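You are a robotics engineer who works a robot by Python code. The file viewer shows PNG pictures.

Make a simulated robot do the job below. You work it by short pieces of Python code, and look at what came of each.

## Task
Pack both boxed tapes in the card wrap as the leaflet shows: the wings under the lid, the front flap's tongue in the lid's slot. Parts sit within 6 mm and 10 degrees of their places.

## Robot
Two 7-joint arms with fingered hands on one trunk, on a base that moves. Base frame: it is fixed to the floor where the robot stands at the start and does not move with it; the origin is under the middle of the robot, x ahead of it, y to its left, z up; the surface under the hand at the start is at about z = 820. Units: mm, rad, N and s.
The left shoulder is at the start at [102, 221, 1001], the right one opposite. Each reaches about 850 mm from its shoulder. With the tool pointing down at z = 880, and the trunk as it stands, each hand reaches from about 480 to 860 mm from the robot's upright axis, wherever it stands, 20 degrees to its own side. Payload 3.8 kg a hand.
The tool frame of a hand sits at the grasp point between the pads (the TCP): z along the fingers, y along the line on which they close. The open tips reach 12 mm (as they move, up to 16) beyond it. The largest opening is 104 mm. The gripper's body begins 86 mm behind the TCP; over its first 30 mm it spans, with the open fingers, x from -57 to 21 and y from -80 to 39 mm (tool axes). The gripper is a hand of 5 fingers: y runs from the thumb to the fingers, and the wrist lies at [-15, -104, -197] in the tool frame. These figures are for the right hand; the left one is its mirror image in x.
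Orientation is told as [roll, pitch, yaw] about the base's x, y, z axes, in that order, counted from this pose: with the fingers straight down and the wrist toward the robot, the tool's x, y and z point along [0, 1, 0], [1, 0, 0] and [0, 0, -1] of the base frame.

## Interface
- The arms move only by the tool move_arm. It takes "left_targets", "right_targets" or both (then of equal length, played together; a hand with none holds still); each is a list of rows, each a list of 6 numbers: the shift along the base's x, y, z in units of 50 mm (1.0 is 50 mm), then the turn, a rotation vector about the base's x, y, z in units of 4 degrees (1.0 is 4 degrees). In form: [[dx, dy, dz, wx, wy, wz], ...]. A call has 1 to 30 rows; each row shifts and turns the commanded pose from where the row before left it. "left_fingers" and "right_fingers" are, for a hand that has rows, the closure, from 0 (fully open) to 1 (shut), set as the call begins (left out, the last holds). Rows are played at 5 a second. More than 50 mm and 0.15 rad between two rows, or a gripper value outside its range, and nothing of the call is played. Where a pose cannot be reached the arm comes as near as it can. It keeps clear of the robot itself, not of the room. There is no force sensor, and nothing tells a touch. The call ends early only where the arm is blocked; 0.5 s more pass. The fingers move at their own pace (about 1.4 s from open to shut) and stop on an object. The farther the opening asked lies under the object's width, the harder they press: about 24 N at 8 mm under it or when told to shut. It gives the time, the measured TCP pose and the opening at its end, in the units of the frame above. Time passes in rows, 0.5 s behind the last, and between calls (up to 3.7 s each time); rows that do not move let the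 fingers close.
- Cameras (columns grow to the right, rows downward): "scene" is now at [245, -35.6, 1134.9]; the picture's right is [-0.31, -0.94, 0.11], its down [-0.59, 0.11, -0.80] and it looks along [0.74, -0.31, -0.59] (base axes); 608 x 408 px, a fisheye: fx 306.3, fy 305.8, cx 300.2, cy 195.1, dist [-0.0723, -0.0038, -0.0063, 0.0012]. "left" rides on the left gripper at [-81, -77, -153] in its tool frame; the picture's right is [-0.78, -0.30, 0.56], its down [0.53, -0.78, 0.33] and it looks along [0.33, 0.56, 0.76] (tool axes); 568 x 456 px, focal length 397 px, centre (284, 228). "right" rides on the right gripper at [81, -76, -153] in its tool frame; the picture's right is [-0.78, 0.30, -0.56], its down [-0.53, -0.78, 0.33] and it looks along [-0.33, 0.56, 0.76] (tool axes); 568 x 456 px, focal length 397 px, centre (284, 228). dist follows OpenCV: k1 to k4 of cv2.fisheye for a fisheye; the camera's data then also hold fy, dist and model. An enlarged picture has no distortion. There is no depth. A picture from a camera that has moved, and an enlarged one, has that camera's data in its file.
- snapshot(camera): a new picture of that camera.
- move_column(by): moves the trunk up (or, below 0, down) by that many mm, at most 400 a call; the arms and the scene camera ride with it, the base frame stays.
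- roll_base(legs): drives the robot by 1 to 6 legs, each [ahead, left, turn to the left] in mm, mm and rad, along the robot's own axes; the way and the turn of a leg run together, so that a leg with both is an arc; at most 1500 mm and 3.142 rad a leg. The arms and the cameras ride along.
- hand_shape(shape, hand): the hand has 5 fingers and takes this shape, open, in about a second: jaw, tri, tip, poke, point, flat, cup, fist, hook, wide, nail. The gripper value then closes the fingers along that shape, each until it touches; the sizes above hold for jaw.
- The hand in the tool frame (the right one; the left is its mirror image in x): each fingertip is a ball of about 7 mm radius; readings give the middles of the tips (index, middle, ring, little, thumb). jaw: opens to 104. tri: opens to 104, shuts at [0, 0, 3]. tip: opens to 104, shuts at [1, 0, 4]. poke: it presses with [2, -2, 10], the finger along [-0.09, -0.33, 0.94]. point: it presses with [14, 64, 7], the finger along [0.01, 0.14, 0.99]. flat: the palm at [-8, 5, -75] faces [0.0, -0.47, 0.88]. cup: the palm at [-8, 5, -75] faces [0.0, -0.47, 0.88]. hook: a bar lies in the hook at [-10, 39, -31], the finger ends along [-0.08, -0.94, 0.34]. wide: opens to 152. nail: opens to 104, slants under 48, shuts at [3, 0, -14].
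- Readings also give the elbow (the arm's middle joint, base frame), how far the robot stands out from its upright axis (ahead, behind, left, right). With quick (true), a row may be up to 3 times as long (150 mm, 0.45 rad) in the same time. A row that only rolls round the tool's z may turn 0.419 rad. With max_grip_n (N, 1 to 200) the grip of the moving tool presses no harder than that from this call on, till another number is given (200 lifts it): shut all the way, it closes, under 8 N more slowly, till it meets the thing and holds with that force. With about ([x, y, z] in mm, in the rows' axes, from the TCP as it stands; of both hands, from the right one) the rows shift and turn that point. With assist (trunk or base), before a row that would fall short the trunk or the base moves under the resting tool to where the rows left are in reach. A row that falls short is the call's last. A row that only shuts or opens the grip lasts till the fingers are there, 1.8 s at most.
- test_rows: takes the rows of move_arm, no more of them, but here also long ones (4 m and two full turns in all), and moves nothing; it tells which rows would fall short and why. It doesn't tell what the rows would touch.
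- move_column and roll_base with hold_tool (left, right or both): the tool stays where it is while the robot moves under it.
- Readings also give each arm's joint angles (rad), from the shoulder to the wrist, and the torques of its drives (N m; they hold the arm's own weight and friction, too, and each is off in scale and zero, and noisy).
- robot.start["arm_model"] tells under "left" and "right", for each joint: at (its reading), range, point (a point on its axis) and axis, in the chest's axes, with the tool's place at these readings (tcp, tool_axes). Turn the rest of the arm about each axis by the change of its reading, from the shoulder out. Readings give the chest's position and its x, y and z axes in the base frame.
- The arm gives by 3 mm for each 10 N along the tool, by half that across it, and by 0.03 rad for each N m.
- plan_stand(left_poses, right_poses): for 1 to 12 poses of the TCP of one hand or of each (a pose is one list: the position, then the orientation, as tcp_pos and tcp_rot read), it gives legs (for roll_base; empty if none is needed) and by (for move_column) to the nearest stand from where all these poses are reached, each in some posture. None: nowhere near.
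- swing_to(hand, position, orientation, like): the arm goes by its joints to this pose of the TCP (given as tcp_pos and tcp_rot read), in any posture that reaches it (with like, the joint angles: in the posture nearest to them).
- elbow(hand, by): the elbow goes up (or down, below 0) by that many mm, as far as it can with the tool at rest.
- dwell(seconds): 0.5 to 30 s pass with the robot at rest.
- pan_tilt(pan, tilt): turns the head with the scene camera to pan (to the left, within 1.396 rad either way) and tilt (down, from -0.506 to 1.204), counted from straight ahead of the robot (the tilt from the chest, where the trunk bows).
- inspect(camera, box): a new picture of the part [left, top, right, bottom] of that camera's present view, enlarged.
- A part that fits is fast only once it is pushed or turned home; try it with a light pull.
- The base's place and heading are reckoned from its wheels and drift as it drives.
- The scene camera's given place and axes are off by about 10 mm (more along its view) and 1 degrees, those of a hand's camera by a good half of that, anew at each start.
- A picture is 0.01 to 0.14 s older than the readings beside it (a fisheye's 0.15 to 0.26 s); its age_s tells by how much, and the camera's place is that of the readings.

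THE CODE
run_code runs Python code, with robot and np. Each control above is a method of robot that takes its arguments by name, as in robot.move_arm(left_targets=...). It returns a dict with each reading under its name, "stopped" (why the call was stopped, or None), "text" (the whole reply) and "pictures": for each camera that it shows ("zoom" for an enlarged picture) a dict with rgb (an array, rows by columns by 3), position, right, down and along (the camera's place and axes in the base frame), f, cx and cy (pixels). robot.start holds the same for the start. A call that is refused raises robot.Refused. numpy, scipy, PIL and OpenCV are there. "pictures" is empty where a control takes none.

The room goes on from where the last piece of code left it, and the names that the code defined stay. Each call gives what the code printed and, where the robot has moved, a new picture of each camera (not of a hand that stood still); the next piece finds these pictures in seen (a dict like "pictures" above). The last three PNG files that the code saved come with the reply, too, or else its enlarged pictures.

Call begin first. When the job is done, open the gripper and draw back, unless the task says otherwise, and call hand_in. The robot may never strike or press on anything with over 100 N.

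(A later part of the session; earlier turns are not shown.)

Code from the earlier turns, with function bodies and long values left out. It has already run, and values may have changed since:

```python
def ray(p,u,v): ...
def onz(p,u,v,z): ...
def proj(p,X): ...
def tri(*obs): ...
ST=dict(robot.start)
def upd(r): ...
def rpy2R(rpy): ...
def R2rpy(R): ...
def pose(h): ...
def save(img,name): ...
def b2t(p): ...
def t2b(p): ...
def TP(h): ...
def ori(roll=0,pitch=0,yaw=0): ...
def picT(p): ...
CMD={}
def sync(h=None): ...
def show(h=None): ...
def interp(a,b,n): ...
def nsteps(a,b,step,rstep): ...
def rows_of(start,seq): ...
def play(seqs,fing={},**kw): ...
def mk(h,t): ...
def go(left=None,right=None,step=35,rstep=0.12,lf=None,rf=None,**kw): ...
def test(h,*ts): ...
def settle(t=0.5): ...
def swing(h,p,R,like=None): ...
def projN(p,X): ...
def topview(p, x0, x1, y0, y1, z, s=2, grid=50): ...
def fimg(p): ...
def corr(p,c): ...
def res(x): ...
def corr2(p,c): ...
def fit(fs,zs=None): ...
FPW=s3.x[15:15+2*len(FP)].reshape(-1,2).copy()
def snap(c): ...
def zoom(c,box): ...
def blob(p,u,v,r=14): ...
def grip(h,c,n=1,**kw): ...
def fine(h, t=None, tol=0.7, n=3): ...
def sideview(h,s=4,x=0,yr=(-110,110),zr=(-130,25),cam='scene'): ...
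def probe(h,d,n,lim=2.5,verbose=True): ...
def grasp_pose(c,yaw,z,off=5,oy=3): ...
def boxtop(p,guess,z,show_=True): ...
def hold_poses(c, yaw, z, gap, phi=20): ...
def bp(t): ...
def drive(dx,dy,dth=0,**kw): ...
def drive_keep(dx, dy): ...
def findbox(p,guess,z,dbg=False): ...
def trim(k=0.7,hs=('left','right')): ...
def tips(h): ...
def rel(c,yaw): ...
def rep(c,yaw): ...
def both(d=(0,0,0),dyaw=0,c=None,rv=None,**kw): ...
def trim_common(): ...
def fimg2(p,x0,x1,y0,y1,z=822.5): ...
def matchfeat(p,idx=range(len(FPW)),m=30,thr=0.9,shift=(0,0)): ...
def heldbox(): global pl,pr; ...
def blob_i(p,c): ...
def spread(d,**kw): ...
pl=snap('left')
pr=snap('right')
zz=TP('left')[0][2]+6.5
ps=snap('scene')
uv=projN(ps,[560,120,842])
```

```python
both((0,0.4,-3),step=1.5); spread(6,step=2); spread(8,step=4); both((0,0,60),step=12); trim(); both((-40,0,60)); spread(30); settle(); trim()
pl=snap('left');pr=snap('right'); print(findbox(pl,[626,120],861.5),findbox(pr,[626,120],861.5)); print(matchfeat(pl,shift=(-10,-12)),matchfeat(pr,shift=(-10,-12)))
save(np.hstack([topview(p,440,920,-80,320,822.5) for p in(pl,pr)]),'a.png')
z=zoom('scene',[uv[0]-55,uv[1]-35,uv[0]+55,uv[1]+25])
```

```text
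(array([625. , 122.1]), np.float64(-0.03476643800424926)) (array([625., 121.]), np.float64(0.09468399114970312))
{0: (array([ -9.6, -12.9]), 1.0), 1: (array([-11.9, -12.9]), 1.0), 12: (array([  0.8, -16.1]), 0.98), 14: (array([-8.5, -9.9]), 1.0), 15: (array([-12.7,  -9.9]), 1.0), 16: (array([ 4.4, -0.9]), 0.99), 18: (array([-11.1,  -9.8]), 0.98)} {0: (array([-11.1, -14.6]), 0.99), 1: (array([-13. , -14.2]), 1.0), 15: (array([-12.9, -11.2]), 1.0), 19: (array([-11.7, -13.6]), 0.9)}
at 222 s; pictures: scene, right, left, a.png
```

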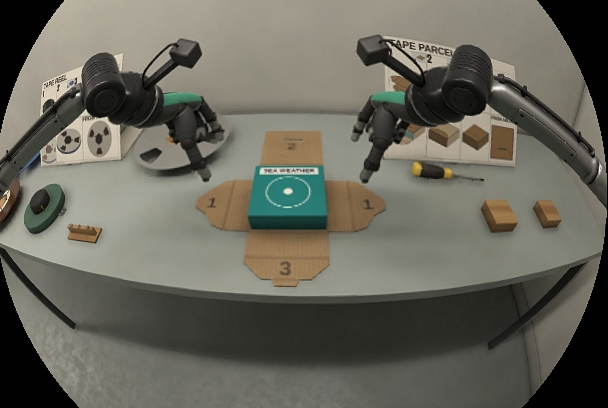

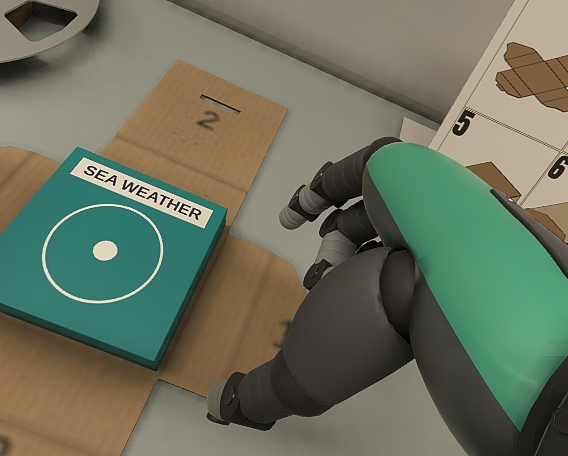

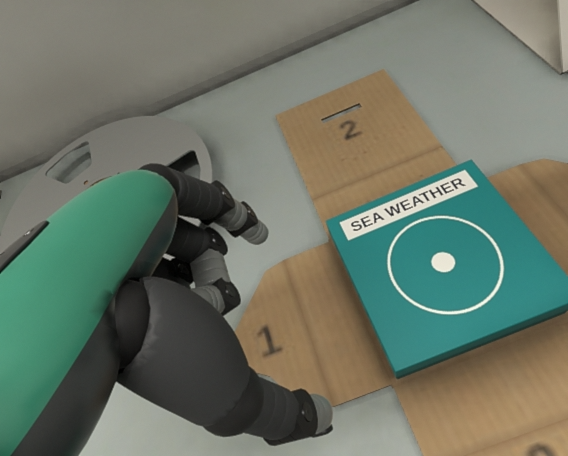

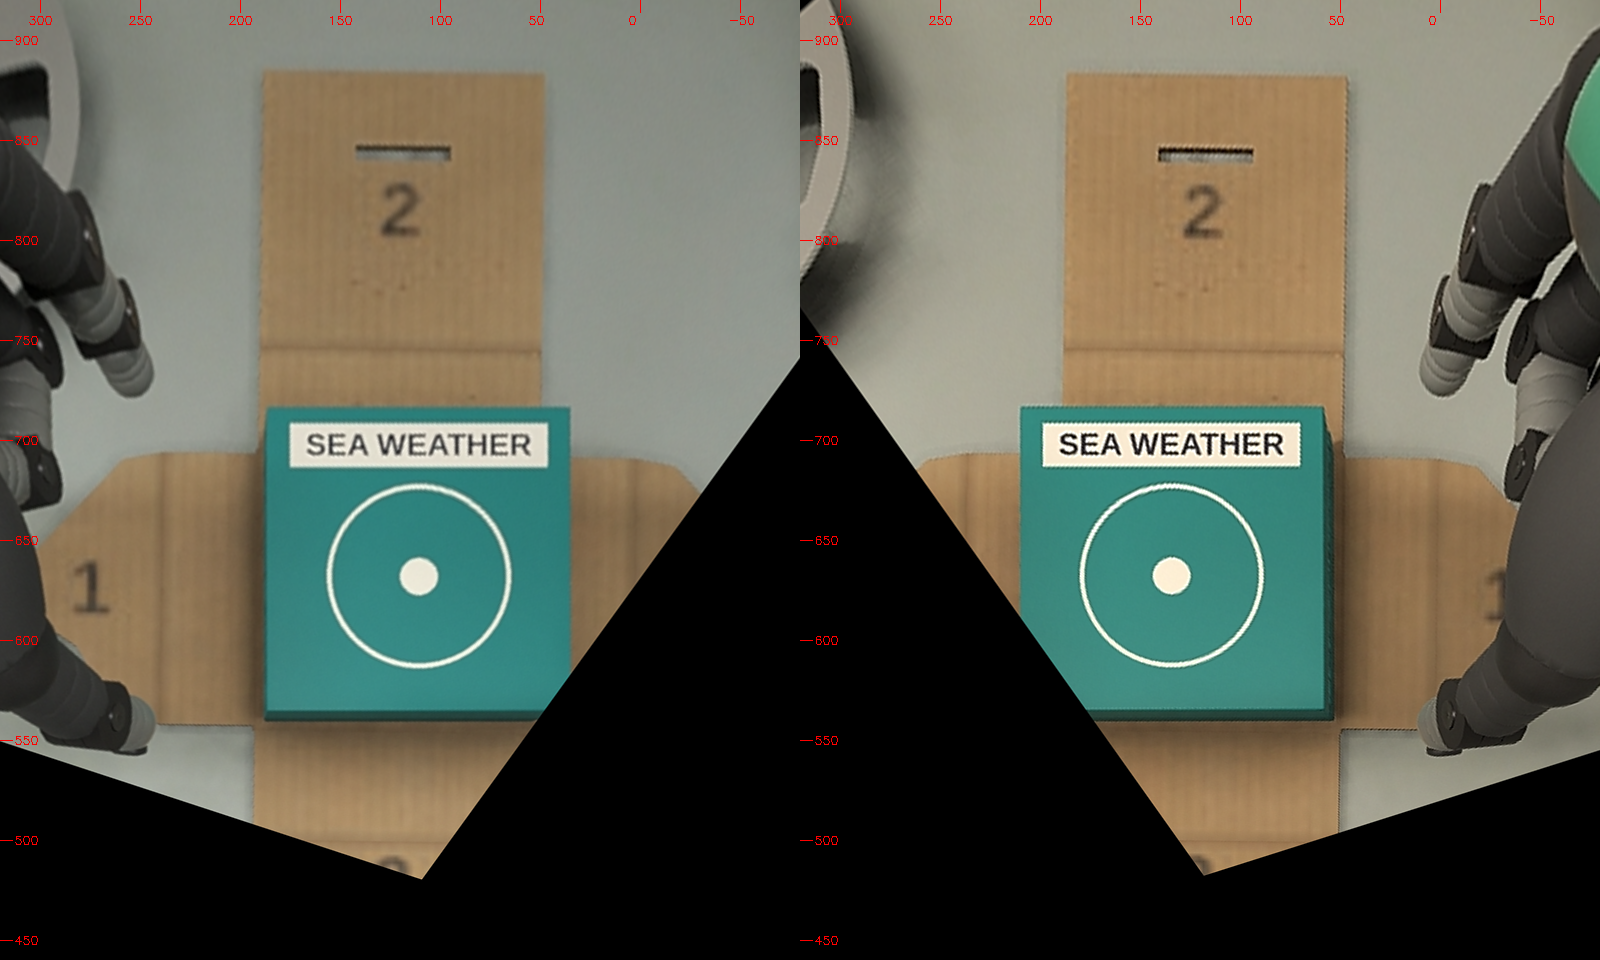

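```python
WC=np.array([625,121.3]); WY=-0.7
def W(x,y,z): 
    a=np.radians(WY); return np.array([WC[0]+x*np.cos(a)-y*np.sin(a),WC[1]+x*np.sin(a)+y*np.cos(a),z])
def at(pt,loc,R): return (np.array(pt,float)-R@np.array(loc,float),R)
go(left=([560,300,1000],ori(-10,0,0)),right=([600,-60,980],ori(0,0,30)))
upd(robot.hand_shape(shape='nail',hand='right')); grip('right',0.5,2); print(ST['right_fingertips'])
NT=np.array([0,-30.3,-4.5])
Rn=ori(0,-12,90)
print(test('right',at(W(0,-195,900),NT,Rn),at(W(0,-195,819),NT,Rn)))
go(right=at(W(0,-195,900),NT,Rn)); trim(0.7,['right']); go(right=at(W(0,-195,832),NT,Rn),step=15); trim(0.5,['right']); show('right')
def look(P,w=40,h=None,cam='scene'):
    h=h or w
    p=snap(cam); uv=projN(p,P); H,Wd=p['rgb'].shape[:2]
    return zoom(cam,[max(0,uv[0]-w),max(0,uv[1]-h),min(Wd,uv[0]+w),min(H,uv[1]+h)])
z=look(W(0,-187,822),35)
```

```text
[[-0.4, 33.1, -10.7], [-9.5, -3.3, -47.2], [-24.9, -7.7, -54.7], [-36.4, -9.6, -62.2], [0.3, -33.9, -12.7]]
every row is in reach
right fingertips at the last pose, as now bent (base frame): [[716.0, -3.0, 838.0], [710.0, -47.0, 865.0], [724.0, -57.0, 872.0], [733.0, -64.0, 879.0], [694.0, -65.0, 825.0]]
right T [624.4 -43.1 834.3] rpy [  0.  -12.1  90. ] err [ 0.9 -0.   0.2] rerr [0.1 0.  0. ] w 52.2 elb [ 324.4 -282.5 1032.6] q [1.354, 0.702, -1.248, 1.14, 2.114, -1.236, -1.363]
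at 229 s; pictures: scene, right, left, 392_zoom.png
```

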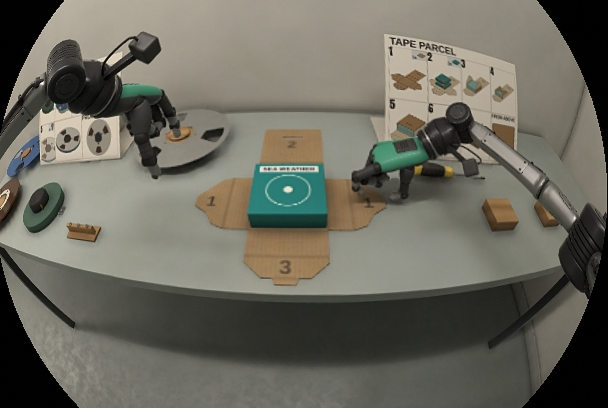

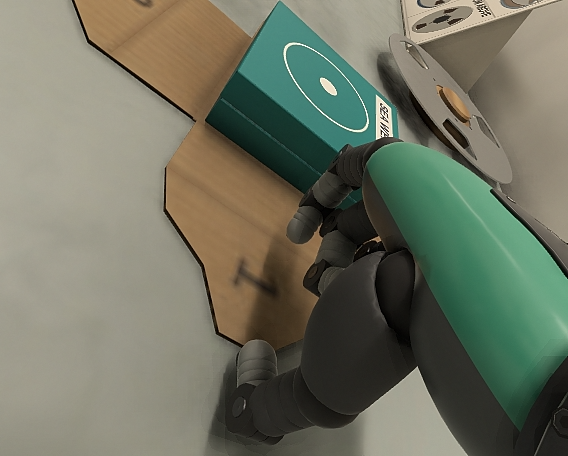

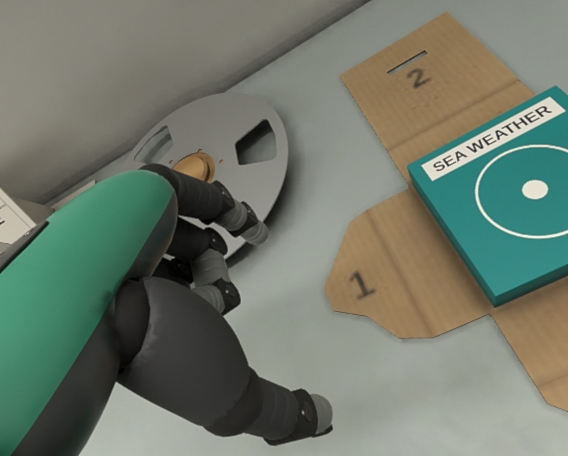

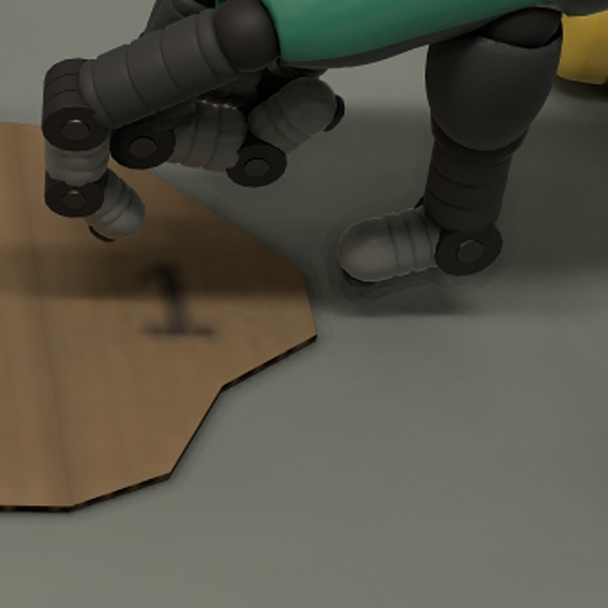

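```python
def loc(h,l):
    p,R=TP(h); return p+R@np.array(l,float)
def probe(h,d,n,l,lim=2.0):
    d=np.array(d,float); u=d/np.linalg.norm(d); e0=None
    for i in range(n):
        play({h:[(CMD[h][0]+d,CMD[h][1])]})
        p,R=TP(h); e=(CMD[h][0]-p)@u
        print(CMD[h][0]+CMD[h][1]@np.array(l),loc(h,l),round(e,1),np.array(ST[h+'_fingertips'])[[0,4]].ravel(),np.array(ST[h+'_joint torques']))
        if e>lim: break
go(right=at(W(0,-195,824),NT,Rn),step=3)
probe('right',[0,0,-1],10,NT,1.8)
z=look(W(0,-187,822),20)
```

```text
[622.6 -73.7 823. ] [621.3 -72.7 823.8] 0.9 [ -0.4  33.1 -10.7   0.3 -33.9 -12.7] [14.9  0.9  6.2  2.4  0.9  0.2  0. ]
[622.6 -73.7 822. ] [623.2 -74.3 823.2] 1.3 [ -0.4  33.1 -10.7   0.3 -33.9 -12.7] [14.8  0.9  6.2  2.4  0.9  0.1 -0.1]
[622.6 -73.7 821. ] [623.4 -74.9 821.2] 0.3 [ -0.4  33.1 -10.7   0.3 -33.9 -12.7] [15.2  1.2  6.1  2.8  0.8  0.2  0. ]
[622.6 -73.7 820. ] [622.9 -74.8 821.1] 1.2 [ -0.4  33.1 -10.7   0.3 -33.9 -12.7] [15.1  0.6  5.8  2.2  0.8  0.  -0.1]
[622.6 -73.7 819. ] [623.2 -74.8 820.9] 2.0 [ -0.4  33.1 -10.7   0.3 -33.9 -12.7] [13.6  0.8  5.7  2.   0.6  0.3 -0.1]
at 233 s; pictures: scene, right, 402_zoom.png
```

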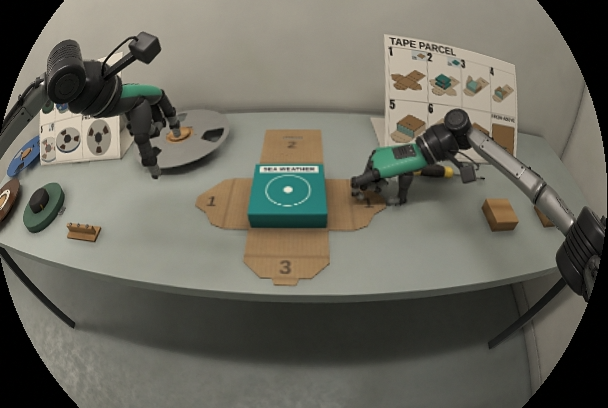

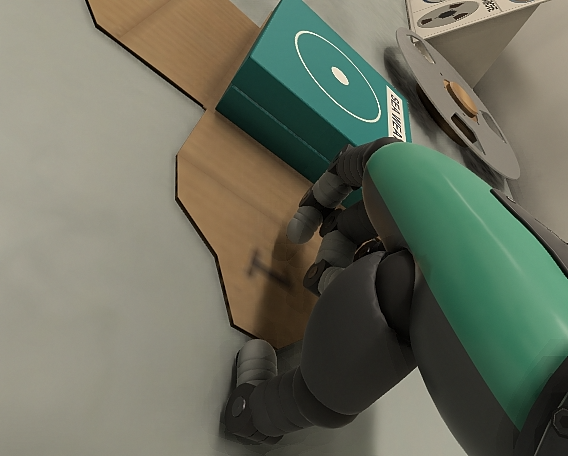

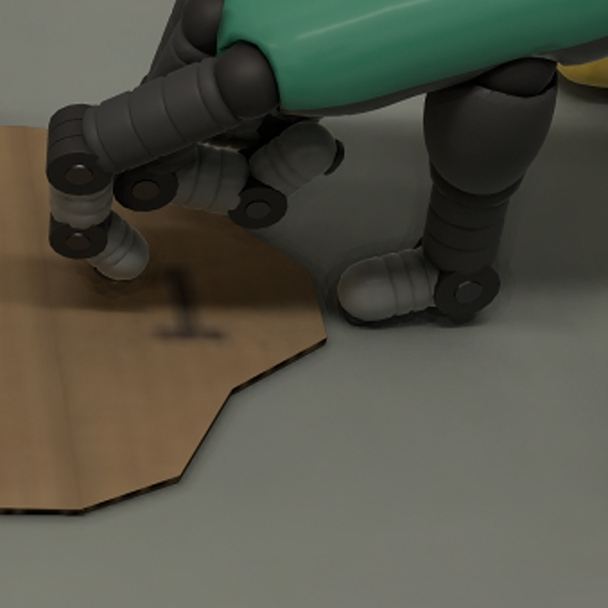

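```python
ims=[]
def mv(h,d,**kw): return go(**{h:CMD[h][0]+np.array(d,float)},**kw)
for d in(6,4,3,3):
    mv('right',[0,d,0],step=2); print(loc('right',NT),np.array(ST['right_fingertips'])[[0,4]].ravel(),np.array(ST['right_joint torques']))
    ims.append(look(W(0,-180,822),20)['rgb'][120:480,100:560])
save(np.vstack([np.hstack(ims[:2]),np.hstack(ims[2:])]),'a.png')
```

```text
[623.4 -69.  821.7] [ -0.4  33.1 -10.7   0.3 -33.9 -12.7] [13.9  0.2  5.   2.7  0.6  0.3 -0.1]
[622.2 -65.8 821.1] [ -0.4  33.1 -10.7  -0.2 -35.5 -11.7] [13.6 -0.4  5.5  3.1  1.   0.2 -0.1]
[621.9 -61.3 820.6] [ -0.4  33.1 -10.7  -0.5 -33.9 -12.2] [13.8  0.3  5.6  2.8  1.1  0.1 -0. ]
[622.4 -59.  821. ] [ -0.4  33.1 -10.7   2.6 -34.1 -12. ] [14.  -0.4  5.   3.1  0.9  0.1  0.1]
at 236 s; pictures: scene, right, a.png
```

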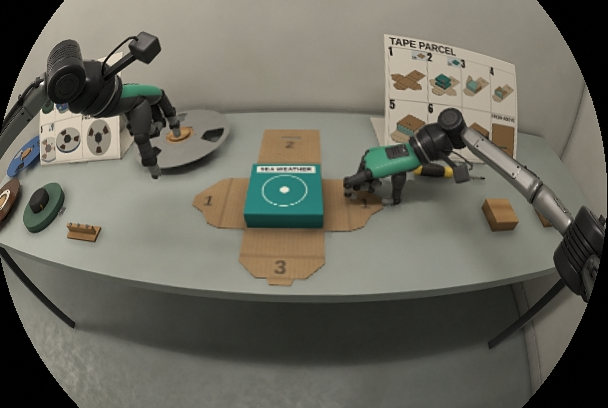

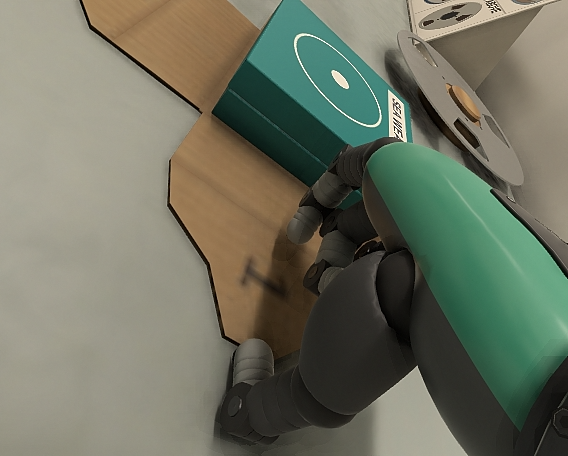

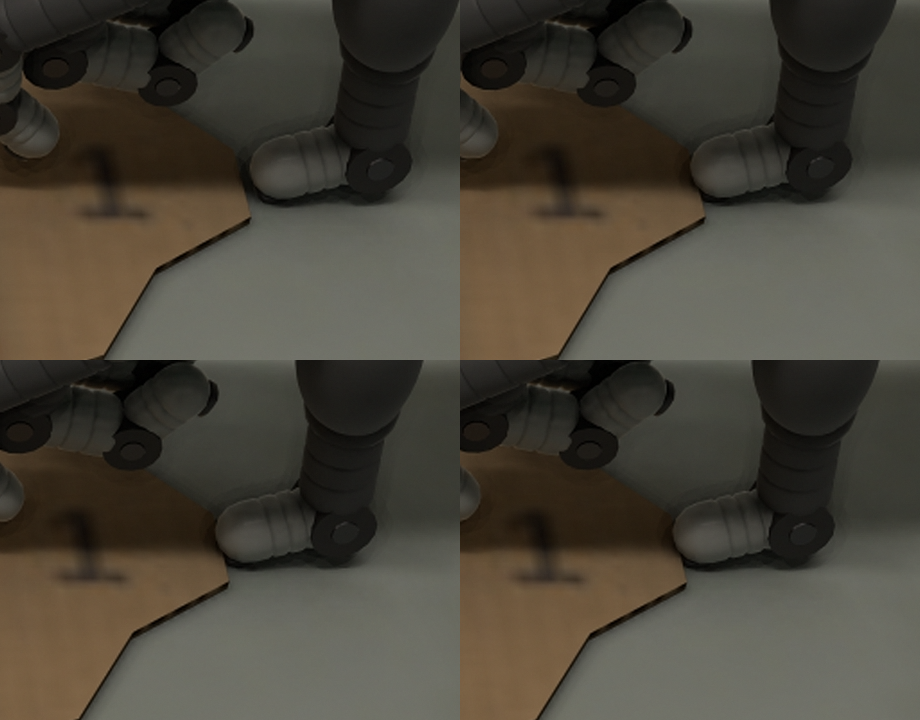

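```python
ims=[]
for d in((0,1.5,2.5),(0,2,2.5),(0,2,2.5),(0,2,3)):
    mv('right',d,step=1.5); print(loc('right',NT),np.array(ST['right_fingertips'])[[0,4]].ravel(),np.array(ST['right_joint torques']))
    ims.append(look(W(0,-180,822),20)['rgb'][120:480,50:510])
save(np.vstack([np.hstack(ims[:2]),np.hstack(ims[2:])]),'a.png')
```

```text
[622.6 -58.1 821.5] [ -0.4  33.1 -10.7   2.5 -34.8 -10.6] [14.3  0.5  6.2  3.5  1.1  0.3  0. ]
[622.3 -54.3 823.2] [ -0.4  33.1 -10.7   4.  -34.5 -12.3] [15.5 -0.1  6.3  3.1  1.   0.3  0.1]
[621.6 -52.4 826.1] [ -0.4  33.1 -10.7   2.2 -34.3 -12.9] [15.6 -0.3  6.4  2.9  1.   0.2 -0. ]
[622.  -51.3 830.1] [ -0.4  33.1 -10.7   0.9 -34.1 -10.6] [15.4  0.   6.4  2.8  1.   0.3 -0. ]
at 240 s; pictures: scene, right, a.png
```

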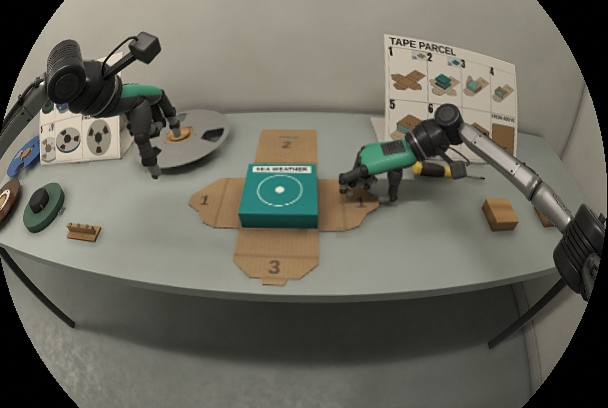

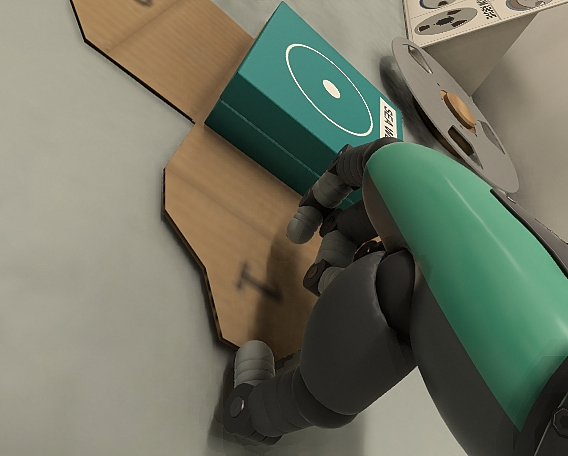

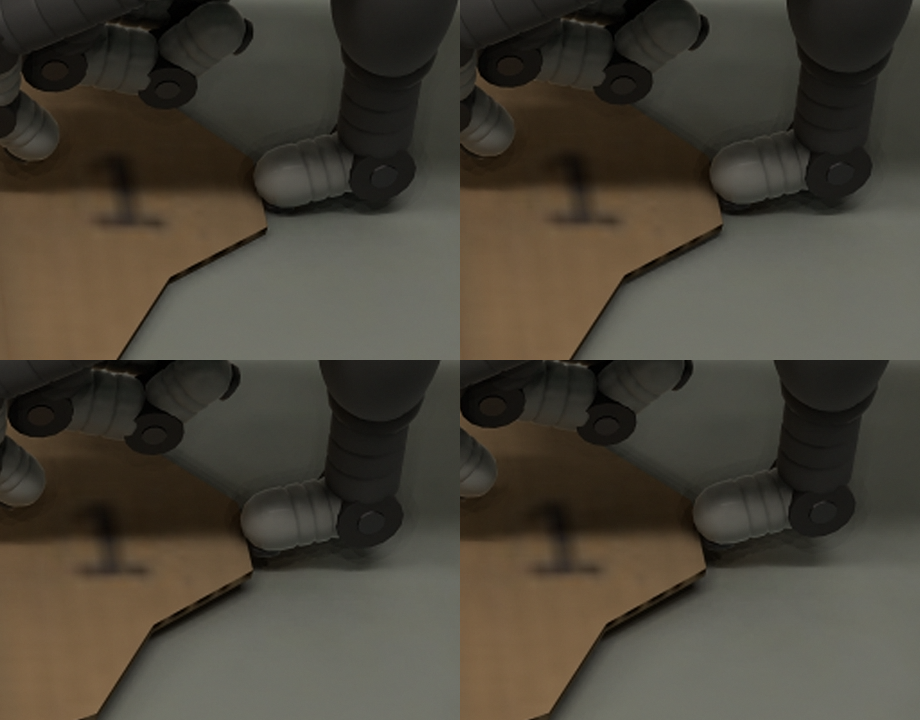

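```python
ims=[]
L=116; th0=np.degrees(np.arcsin(9/L))
def arcstep(h,sg,t0,t1,extra,L=116,step=2):
    d=np.array([0,sg*(L*(np.cos(np.radians(t0))-np.cos(np.radians(t1)))+extra),L*(np.sin(np.radians(t1))-np.sin(np.radians(t0)))])
    mv(h,d,step=step)
for t0,t1 in((th0,8),(8,12),(12,17),(17,23)):
    arcstep('right',1,t0,t1,2); print(loc('right',NT),np.array(ST['right_fingertips'])[[0,4]].ravel(),np.array(ST['right_joint torques']))
    ims.append(look(W(0,-120,840),45)['rgb'][100:500])
save(np.vstack([np.hstack(ims[:2]),np.hstack(ims[2:])]),'a.png')
```

```text
[622.5 -48.6 837.1] [ -0.4  33.1 -10.7   2.8 -34.5 -11.9] [15.5  0.1  6.6  2.7  1.   0.2  0. ]
[621.6 -43.5 844.4] [ -0.4  33.1 -10.7  -0.7 -33.5 -10.9] [15.6  0.5  6.5  2.3  0.9  0.1 -0. ]
[620.8 -40.4 854.4] [ -0.4  33.1 -10.7  -0.7 -33.5 -10.9] [15.4  0.2  6.4  2.2  0.9  0.2 -0. ]
[620.7 -34.6 865.5] [ -0.4  33.1 -10.7  -0.7 -33.5 -10.9] [15.1  0.2  6.6  2.3  0.8  0.2 -0.1]
at 246 s; pictures: scene, right, a.png
```

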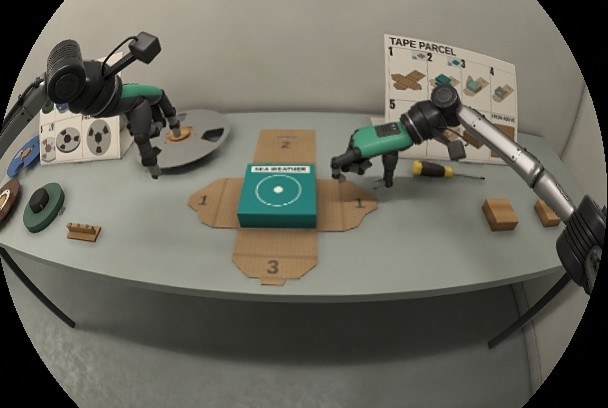

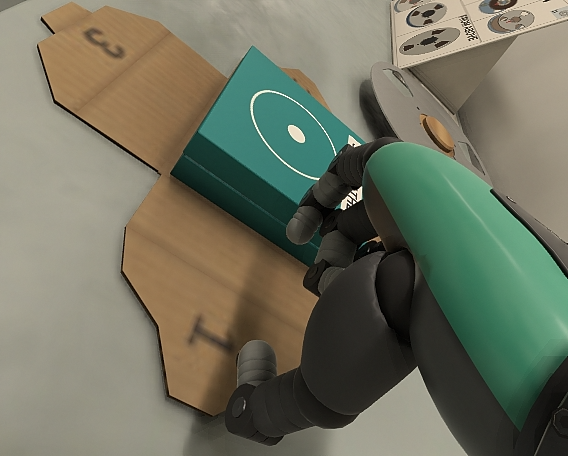

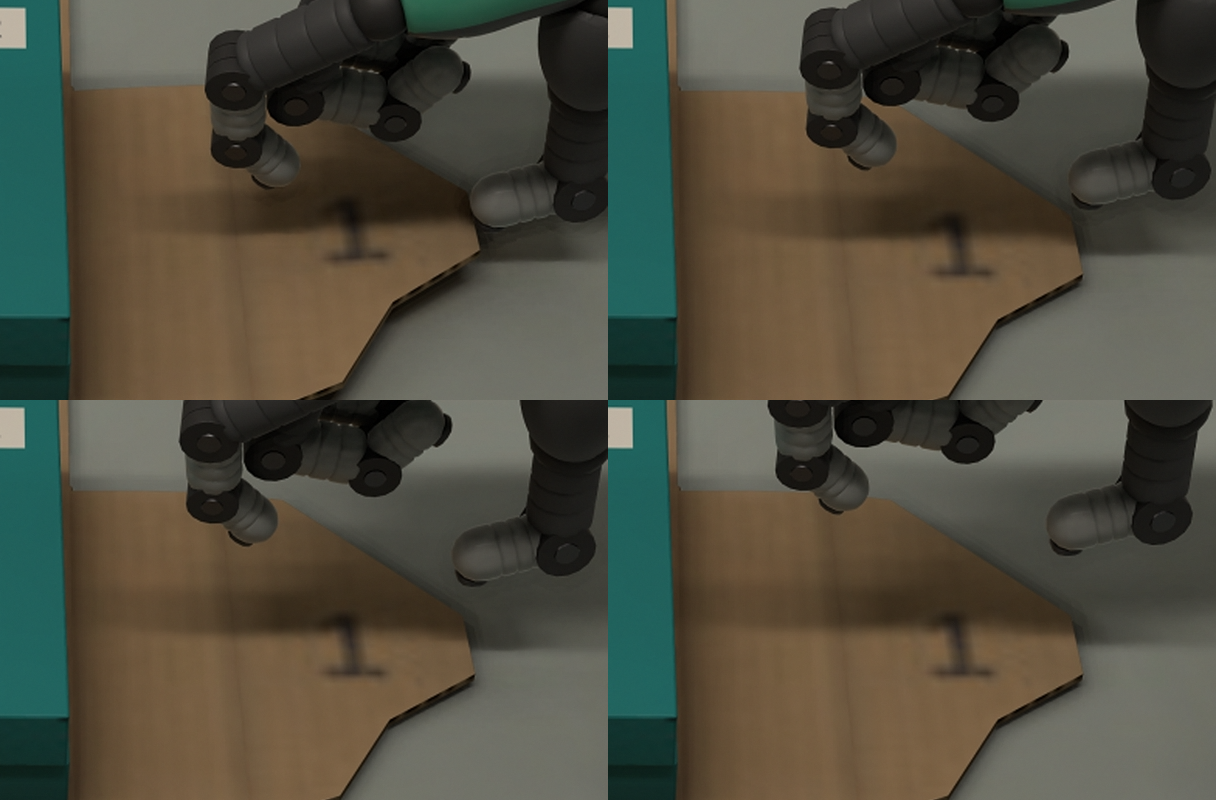

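```python
mv('right',[0,-40,20],step=15)
grip('left',1.0,2); go(left=([570,270,960],ori(-15,0,0))); settle(); trim()
def wrapfit(ps,guess=None,m=24,thr=0.97):
    A=[];B=[]
    sh=(WC-np.array([636.2,131.5])) if guess is None else np.array(guess)-np.array([636.2,131.5])
    for p in ps:
        for j,(d,c) in matchfeat(p,shift=np.round(sh).astype(int),m=m,thr=thr).items():
            A.append(FPW[j]-[636.2,131.5]);B.append(FPW[j]+d); print(j,FPW[j]+d,c,end=' | ')
    return np.array(A),np.array(B)
pl=snap('left'); print(findbox(pl,[625,140],861.5)); A,B=wrapfit([pl],[625,140])
save(topview(pl,440,920,-80,360,822.5),'a.png')
```

```text
(array([625. , 140.4]), np.float64(-0.7114251481760487))
0 [886.  204.7] 0.99 | 1 [882.6  64.4] 1.0 | 14 [692.5 278.4] 0.99 | 16 [570.3 284.5] 0.99 |
at 252 s; pictures: scene, right, left, a.png
```

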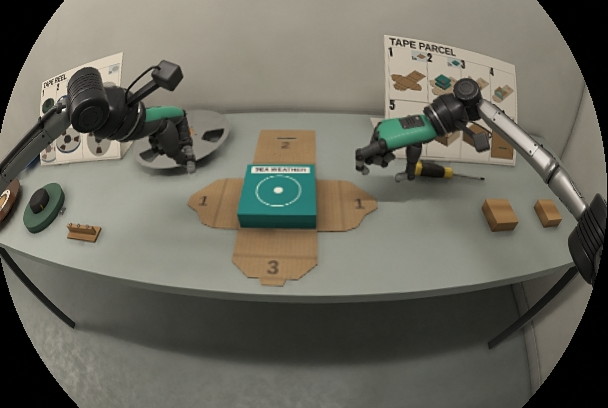

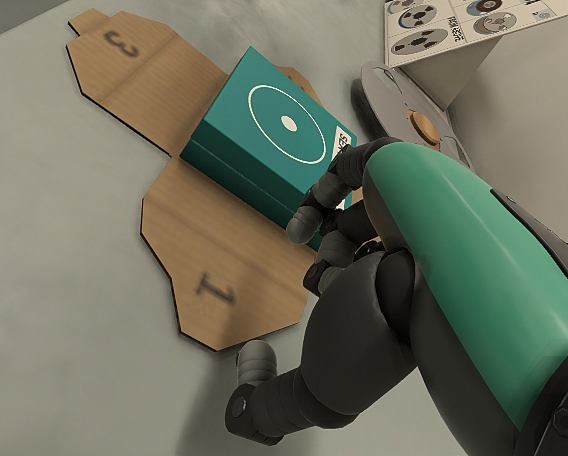

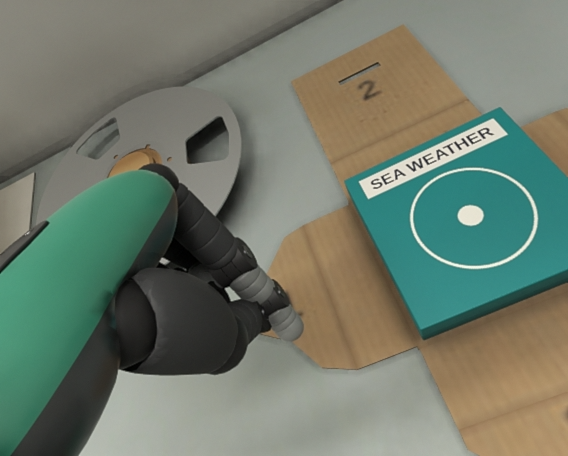

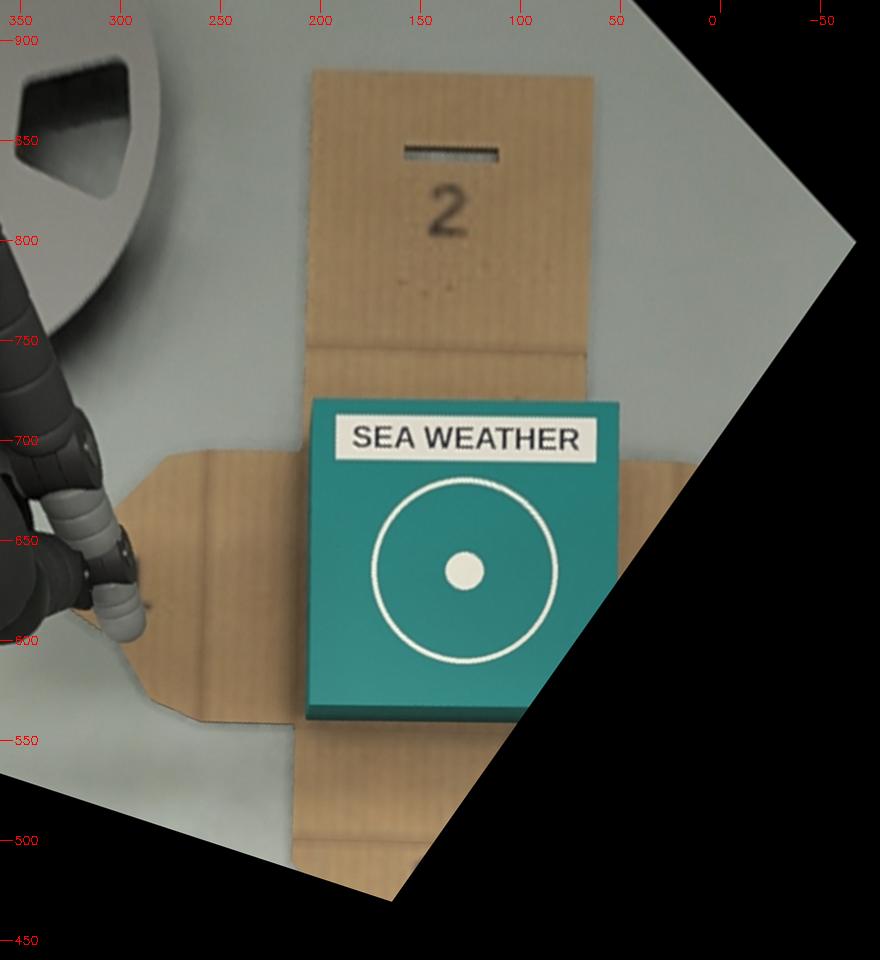

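```python
WC=np.array([625,140.6]); WY=-1.4
LT=np.array([0,0,3.5]); Rl=ori(-12,0,0)
go(left=at(W(0,112,860),LT,Rl),right=at(W(0,-196,845),NT,Rn)); trim(0.6)
go(left=at(W(0,112,833),LT,Rl),right=at(W(0,-196,825),NT,Rn),step=6); trim(0.5)
probe('left',[0,0,-1.5],8,LT,3.2)
probe('right',[0,0,-1],8,NT,1.2)
for y in(-191,-188,-186,-184):
    go(right=at(W(0,y,820.3),NT,Rn),step=2); print(y,loc('right',NT),loc('left',LT),np.array(ST['right_fingertips'])[[0,4]].ravel(),np.array(ST['right_joint torques']))
z=look(W(0,-180,822),20)
```

```text
[628.2 252.  831.5] [629.6 253.1 831.5] -0.0 [-3.1 -4.1  0.5  8.4  1.   1.8] [18.9  2.7  5.4  2.  -0.3  1.1 -0. ]
[628.2 252.  830. ] [628.5 252.7 830.8] 0.8 [-3.1 -4.1  0.5  8.4  1.   1.8] [17.6  2.   4.7  1.5 -0.4  0.9  0.1]
[628.2 252.  828.5] [628.5 252.7 830.7] 2.2 [-3.1 -4.1  0.5  8.4  1.   1.8] [16.   1.8  4.2  1.  -0.4  0.7  0.1]
[628.2 252.  827. ] [628.7 252.6 830.7] 3.7 [-3.1 -4.1  0.5  8.4  1.   1.8] [15.   1.5  3.6  0.7 -0.2  0.6  0. ]
[620.8 -55.2 823.8] [619.  -55.1 824.6] 0.8 [ -0.4  33.1 -10.7  -0.7 -33.5 -10.9] [14.9  0.7  6.3  2.7  0.9  0.1 -0.1]
[620.8 -55.2 822.8] [619.9 -54.3 823. ] 0.2 [ -0.4  33.1 -10.7  -0.7 -33.5 -10.9] [14.8  1.6  6.3  3.   0.9  0.2 -0. ]
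[620.8 -55.2 821.8] [621.2 -54.9 821.6] -0.2 [ -0.4  33.1 -10.7  -0.7 -33.5 -10.9] [14.9  0.6  6.1  2.6  0.9  0.1 -0.1]
[620.8 -55.2 820.8] [621.  -56.3 821.5] 0.7 [ -0.4  33.1 -10.7  -0.7 -33.5 -10.9] [14.7  0.6  5.8  2.3  0.6  0.2 -0.1]
[620.8 -55.2 819.8] [620.5 -56.6 821.3] 1.5 [ -0.4  33.1 -10.7  -0.2 -33.7 -11.8] [12.8  0.6  4.9  2.   0.4  0.2 -0.1]
-191 [618.4 -51.7 820.7] [628.5 252.6 830.6] [ -0.4  33.1 -10.7  -0.4 -33.5 -11.6] [13.2  0.8  5.1  3.   0.7  0.1 -0. ]
-188 [619.4 -48.6 821.6] [628.6 252.6 830.6] [ -0.4  33.1 -10.7  -0.4 -33.5 -11.6] [13.  -0.6  5.3  2.7  0.9  0.1 -0. ]
-186 [619.9 -47.9 819.8] [628.7 252.6 830.7] [ -0.4  33.1 -10.7   1.1 -34.4 -12.5] [13.4 -0.8  5.6  4.   1.3  0.2  0.1]
-184 [620.8 -48.5 820.5] [628.7 252.8 830.6] [ -0.4  33.1 -10.7   1.5 -35.1 -12.3] [13.4 -2.9  4.6  4.6  1.4  0.3  0.1]
at 263 s; pictures: scene, right, left, 478_zoom.png
```

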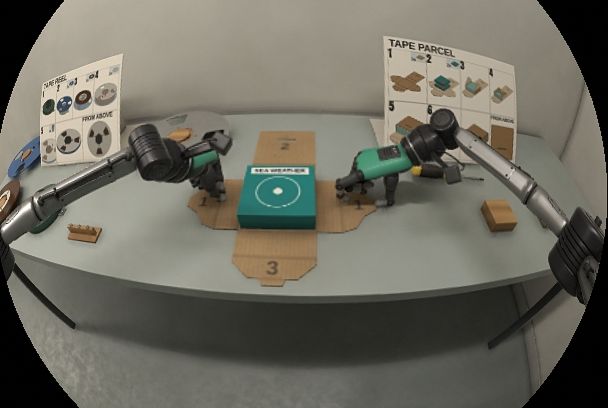

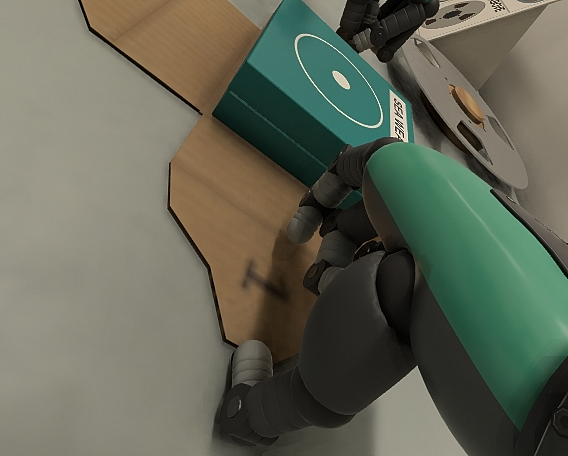

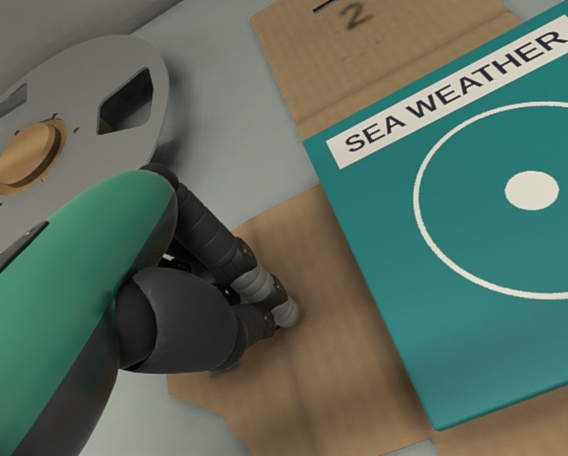

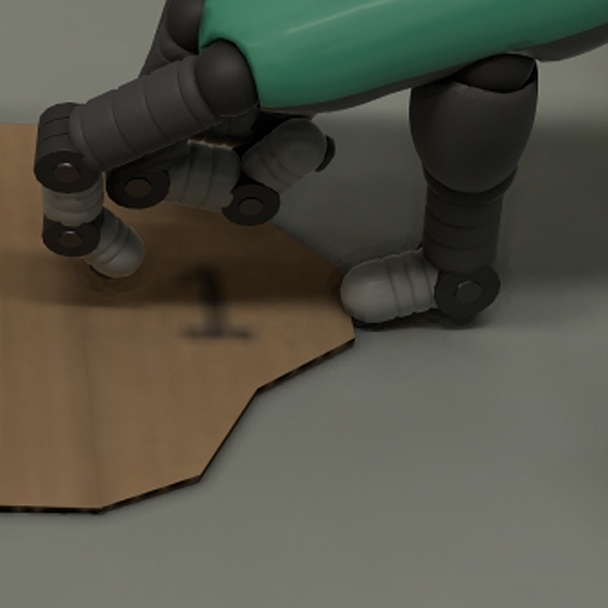

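```python
def chain(t1,t2,pre=0,l1=47.5,l2=68.7):
    a=np.radians(t1);b=np.radians(t1+t2)
    return 70.5+l1*np.cos(a)+(l2-pre)*np.cos(b), 821+l1*np.sin(a)+(l2-pre)*np.sin(b)
def path(h,poses,**kw):
    return play({h:poses},**kw)
ims=[]
for t0,t1 in((0,4),(4,8),(8,14),(14,20)):
    ps=[]
    for t in np.linspace(t0,t1,7)[1:]:
        y,z=chain(t,t,2.5); ps.append(at(W(0,-y,z),NT,Rn))
    path('right',ps); print(t1,loc('right',NT),loc('left',LT),np.array(ST['right_fingertips'])[[0,4]].ravel(),np.array(ST['right_joint torques']))
    ims.append(look(W(0,-120,850),45)['rgb'][100:550])
save(np.vstack([np.hstack(ims[:2]),np.hstack(ims[2:])]),'a.png')
```

```text
4 [620.5 -46.6 834.6] [629.6 254.  831. ] [ -0.4  33.1 -10.7   2.1 -34.1 -12.6] [15.4 -1.5  6.8  4.1  1.5  0.5  0. ]
8 [620.4 -44.6 845.2] [629.6 254.  831. ] [ -0.4  33.1 -10.7   1.9 -33.5 -13.6] [14.9 -2.6  6.5  4.3  1.6  0.5  0.1]
14 [621.  -36.9 863.1] [629.5 254.1 831. ] [ -0.4  33.1 -10.7   1.9 -34.  -12. ] [15.1 -2.3  6.4  3.8  1.4  0.5  0. ]
20 [621.  -28.9 878.9] [629.5 254.1 831. ] [ -0.4  33.1 -10.7   2.2 -34.2 -13.3] [14.8 -2.4  6.4  3.3  1.3  0.5  0.1]
at 273 s; pictures: scene, right, a.png
```

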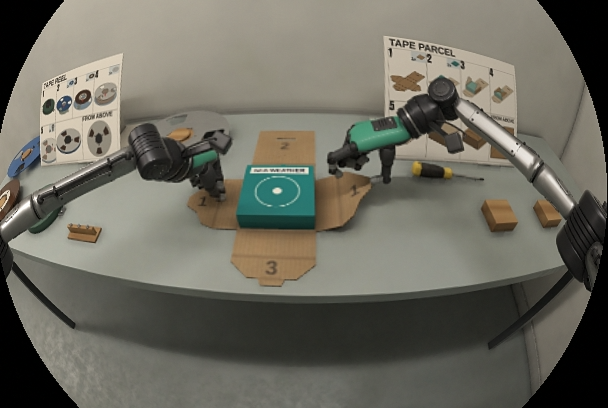

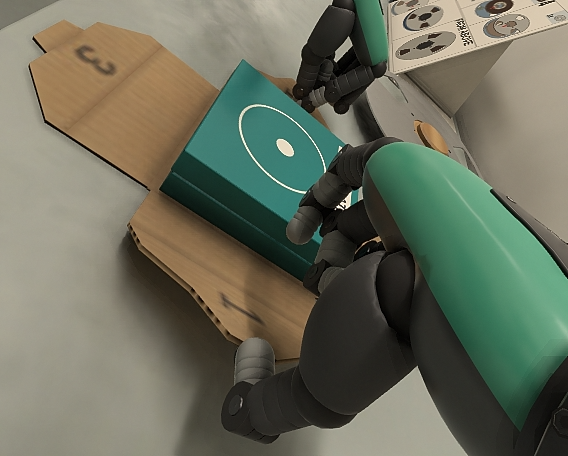

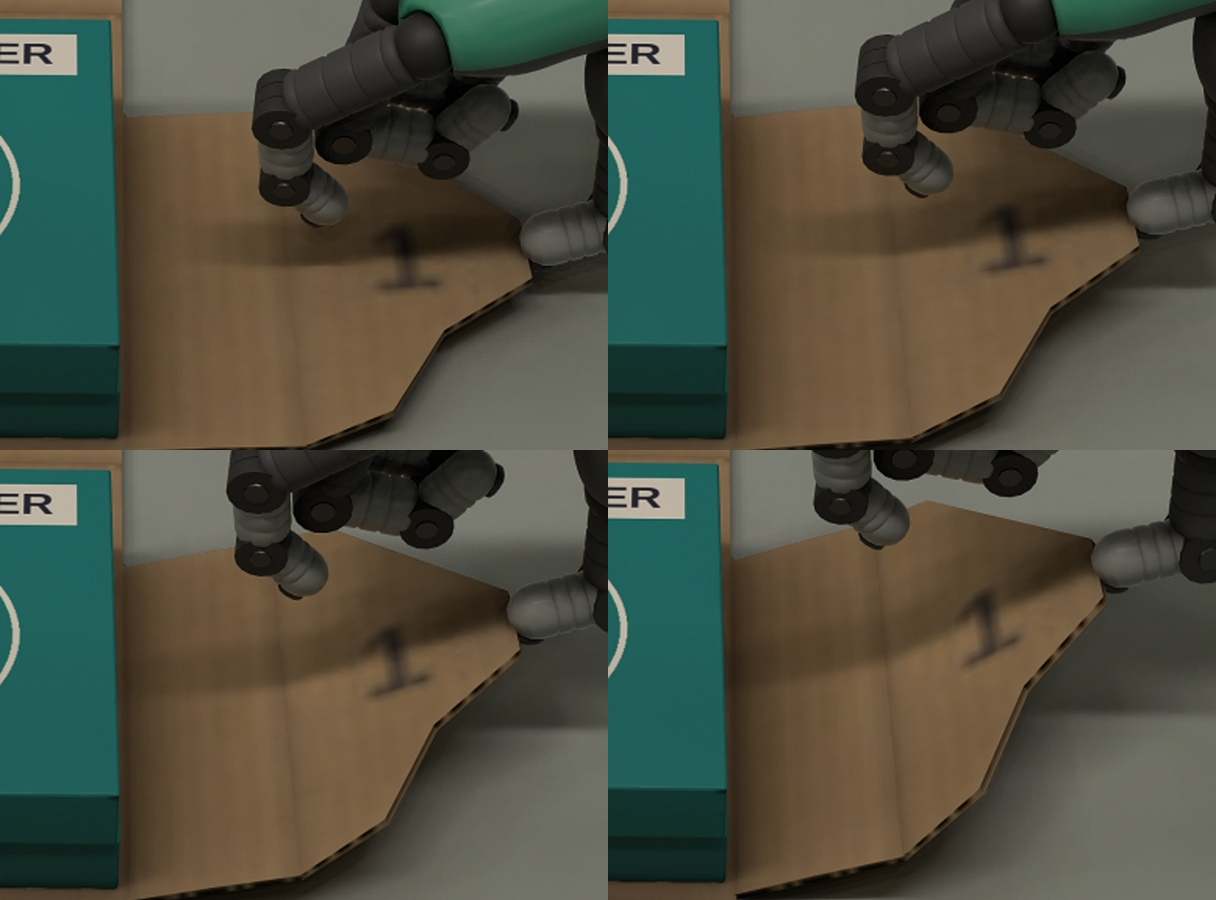

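```python
ims=[]
def chainpath(h,sg,a,b,R,l,n=8,pre=2.5,x=0):
    ps=[]
    for s in np.linspace(0,1,n+1)[1:]:
        y,z=chain(a[0]+(b[0]-a[0])*s,a[1]+(b[1]-a[1])*s,pre); ps.append(at(W(x,sg*y,z),l,R))
    return path(h,ps)
for a,b in(((20,20),(30,27)),((30,27),(42,30)),((42,30),(55,32))):
    chainpath('right',-1,a,b,Rn,NT); print(b,loc('right',NT),loc('left',LT),np.array(ST['right_fingertips'])[[0,4]].ravel(),np.array(ST['right_joint torques']))
    ims.append(look(W(0,-100,880),50)['rgb'][50:600])
save(np.hstack(ims),'a.png')
```

```text
(30, 27) [621.2 -10.4 901.4] [629.4 254.2 831. ] [ -0.4  33.1 -10.7   1.8 -33.6 -11.4] [14.6 -2.5  6.   3.   1.1  0.6 -0. ]
(42, 30) [622.4  13.  916.8] [629.5 254.2 831. ] [ -0.4  33.1 -10.7   1.8 -33.6 -11.4] [14.8 -1.9  6.   3.1  0.9  0.4  0.1]
(55, 32) [621.4  38.3 926. ] [629.5 254.2 831. ] [ -0.4  33.1 -10.7   1.8 -33.6 -11.4] [15.4 -1.1  6.   2.7  0.7  0.6  0. ]
at 281 s; pictures: scene, right, a.png
```

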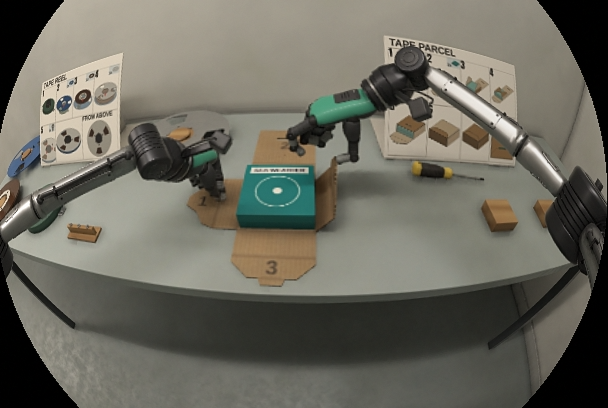

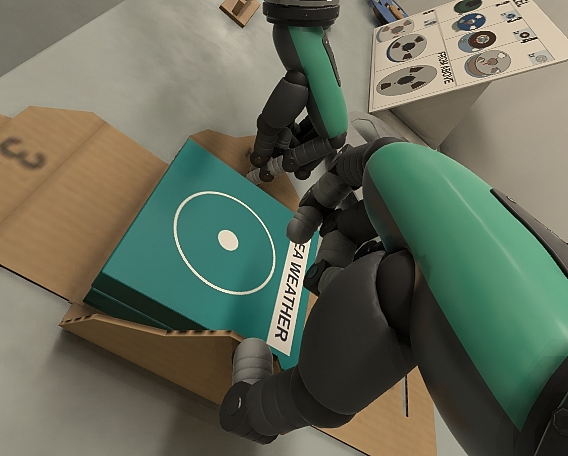

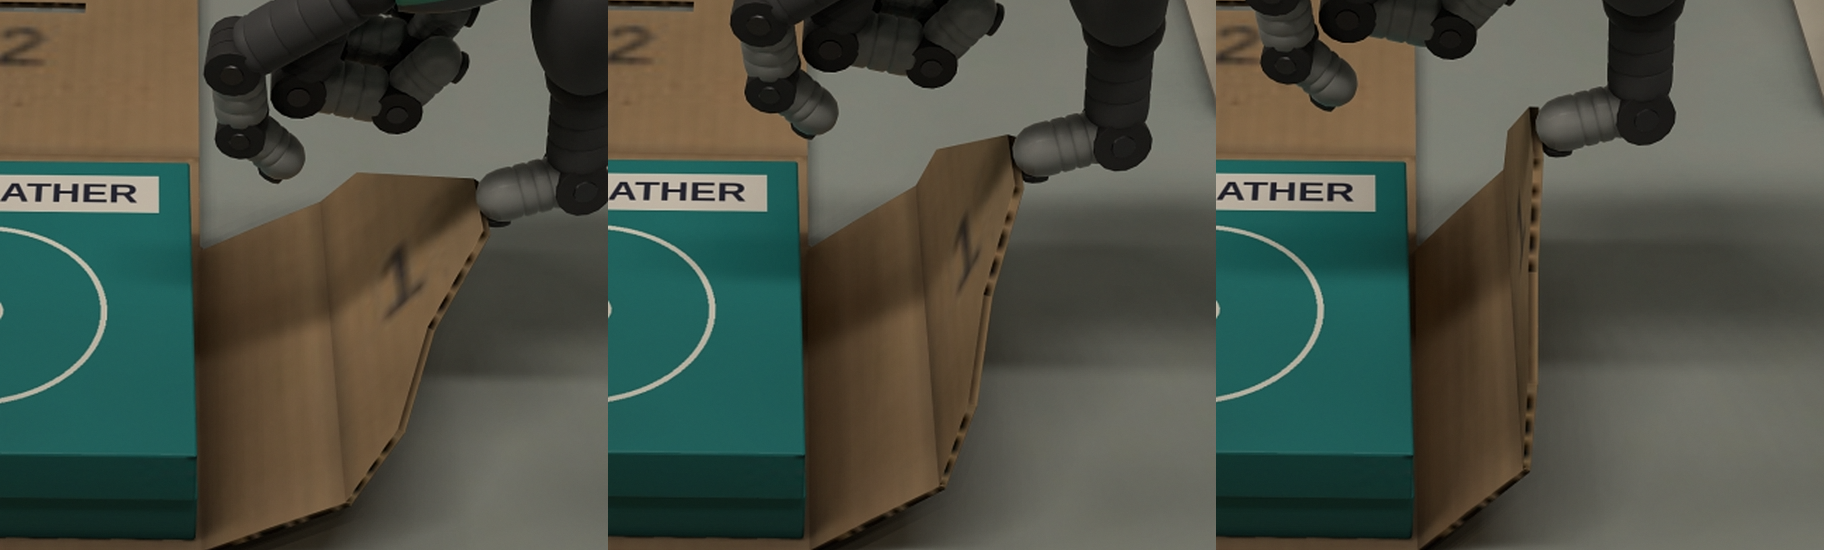

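```python
TB=np.array([1,-33.8,-11.8])
def face(t1,t2,s,off=9,l1=47.5,h=70.5):
    a=np.radians(t1);b=np.radians(t1+t2)
    return h+l1*np.cos(a)+s*np.cos(b)+off*np.sin(b), 821+l1*np.sin(a)+s*np.sin(b)-off*np.cos(b)
def facepath(h,sg,a,b,R,l,n=8,x=0):
    ps=[]
    for s in np.linspace(0,1,n+1)[1:]:
        y,z=face(*(np.array(a)+(np.array(b)-np.array(a))*s)); ps.append(at(W(x,sg*y,z),l,R))
    return path(h,ps)
print(face(58,32,68),loc('right',TB))
ims=[]
for a,b in(((58,32,68,9),(68,30,42,9)),((68,30,42,9),(88,32,35,9)),((88,32,35,9),(90,60,35,9)),((90,60,35,9),(90,88,35,11))):
    facepath('right',-1,a,b,Rn,TB); print(b,loc('right',TB),loc('left',LT),np.array(ST['right_fingertips'])[[0,4]].ravel(),np.array(ST['right_joint torques']))
    ims.append(look(W(0,-60,870),50)['rgb'][50:600])
save(np.vstack([np.hstack(ims[:2]),np.hstack(ims[2:])]),'a.png')
```

```text
(np.float64(104.67116505107722), np.float64(929.2822845674302)) [620.4  33.3 932.5]
(68, 30, 42, 9) [622.9  46.7 909. ] [629.4 254.2 831. ] [ -0.4  33.1 -10.7   2.5 -33.  -12.9] [13.6 -1.6  4.9  2.6  0.6  0.3 -0. ]
(88, 32, 35, 9) [624.2  78.  903.8] [629.4 254.2 831. ] [ -0.4  33.1 -10.7   1.3 -33.8 -11.7] [15.1 -1.   5.6  1.8  0.4  0.6 -0.1]
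(90, 60, 35, 9) [624.8  95.3 894.2] [629.4 254.2 831. ] [ -0.4  33.1 -10.7   1.3 -33.8 -11.7] [15.2 -0.4  6.1  2.2  0.7  0.4 -0.1]
(90, 88, 35, 11) [622.7 104.3 880. ] [629.5 254.3 831. ] [ -0.4  33.1 -10.7   0.9 -34.5 -12.2] [14.8 -0.2  5.4  2.6  0.5  0.3  0. ]
at 293 s; pictures: scene, right, a.png
```

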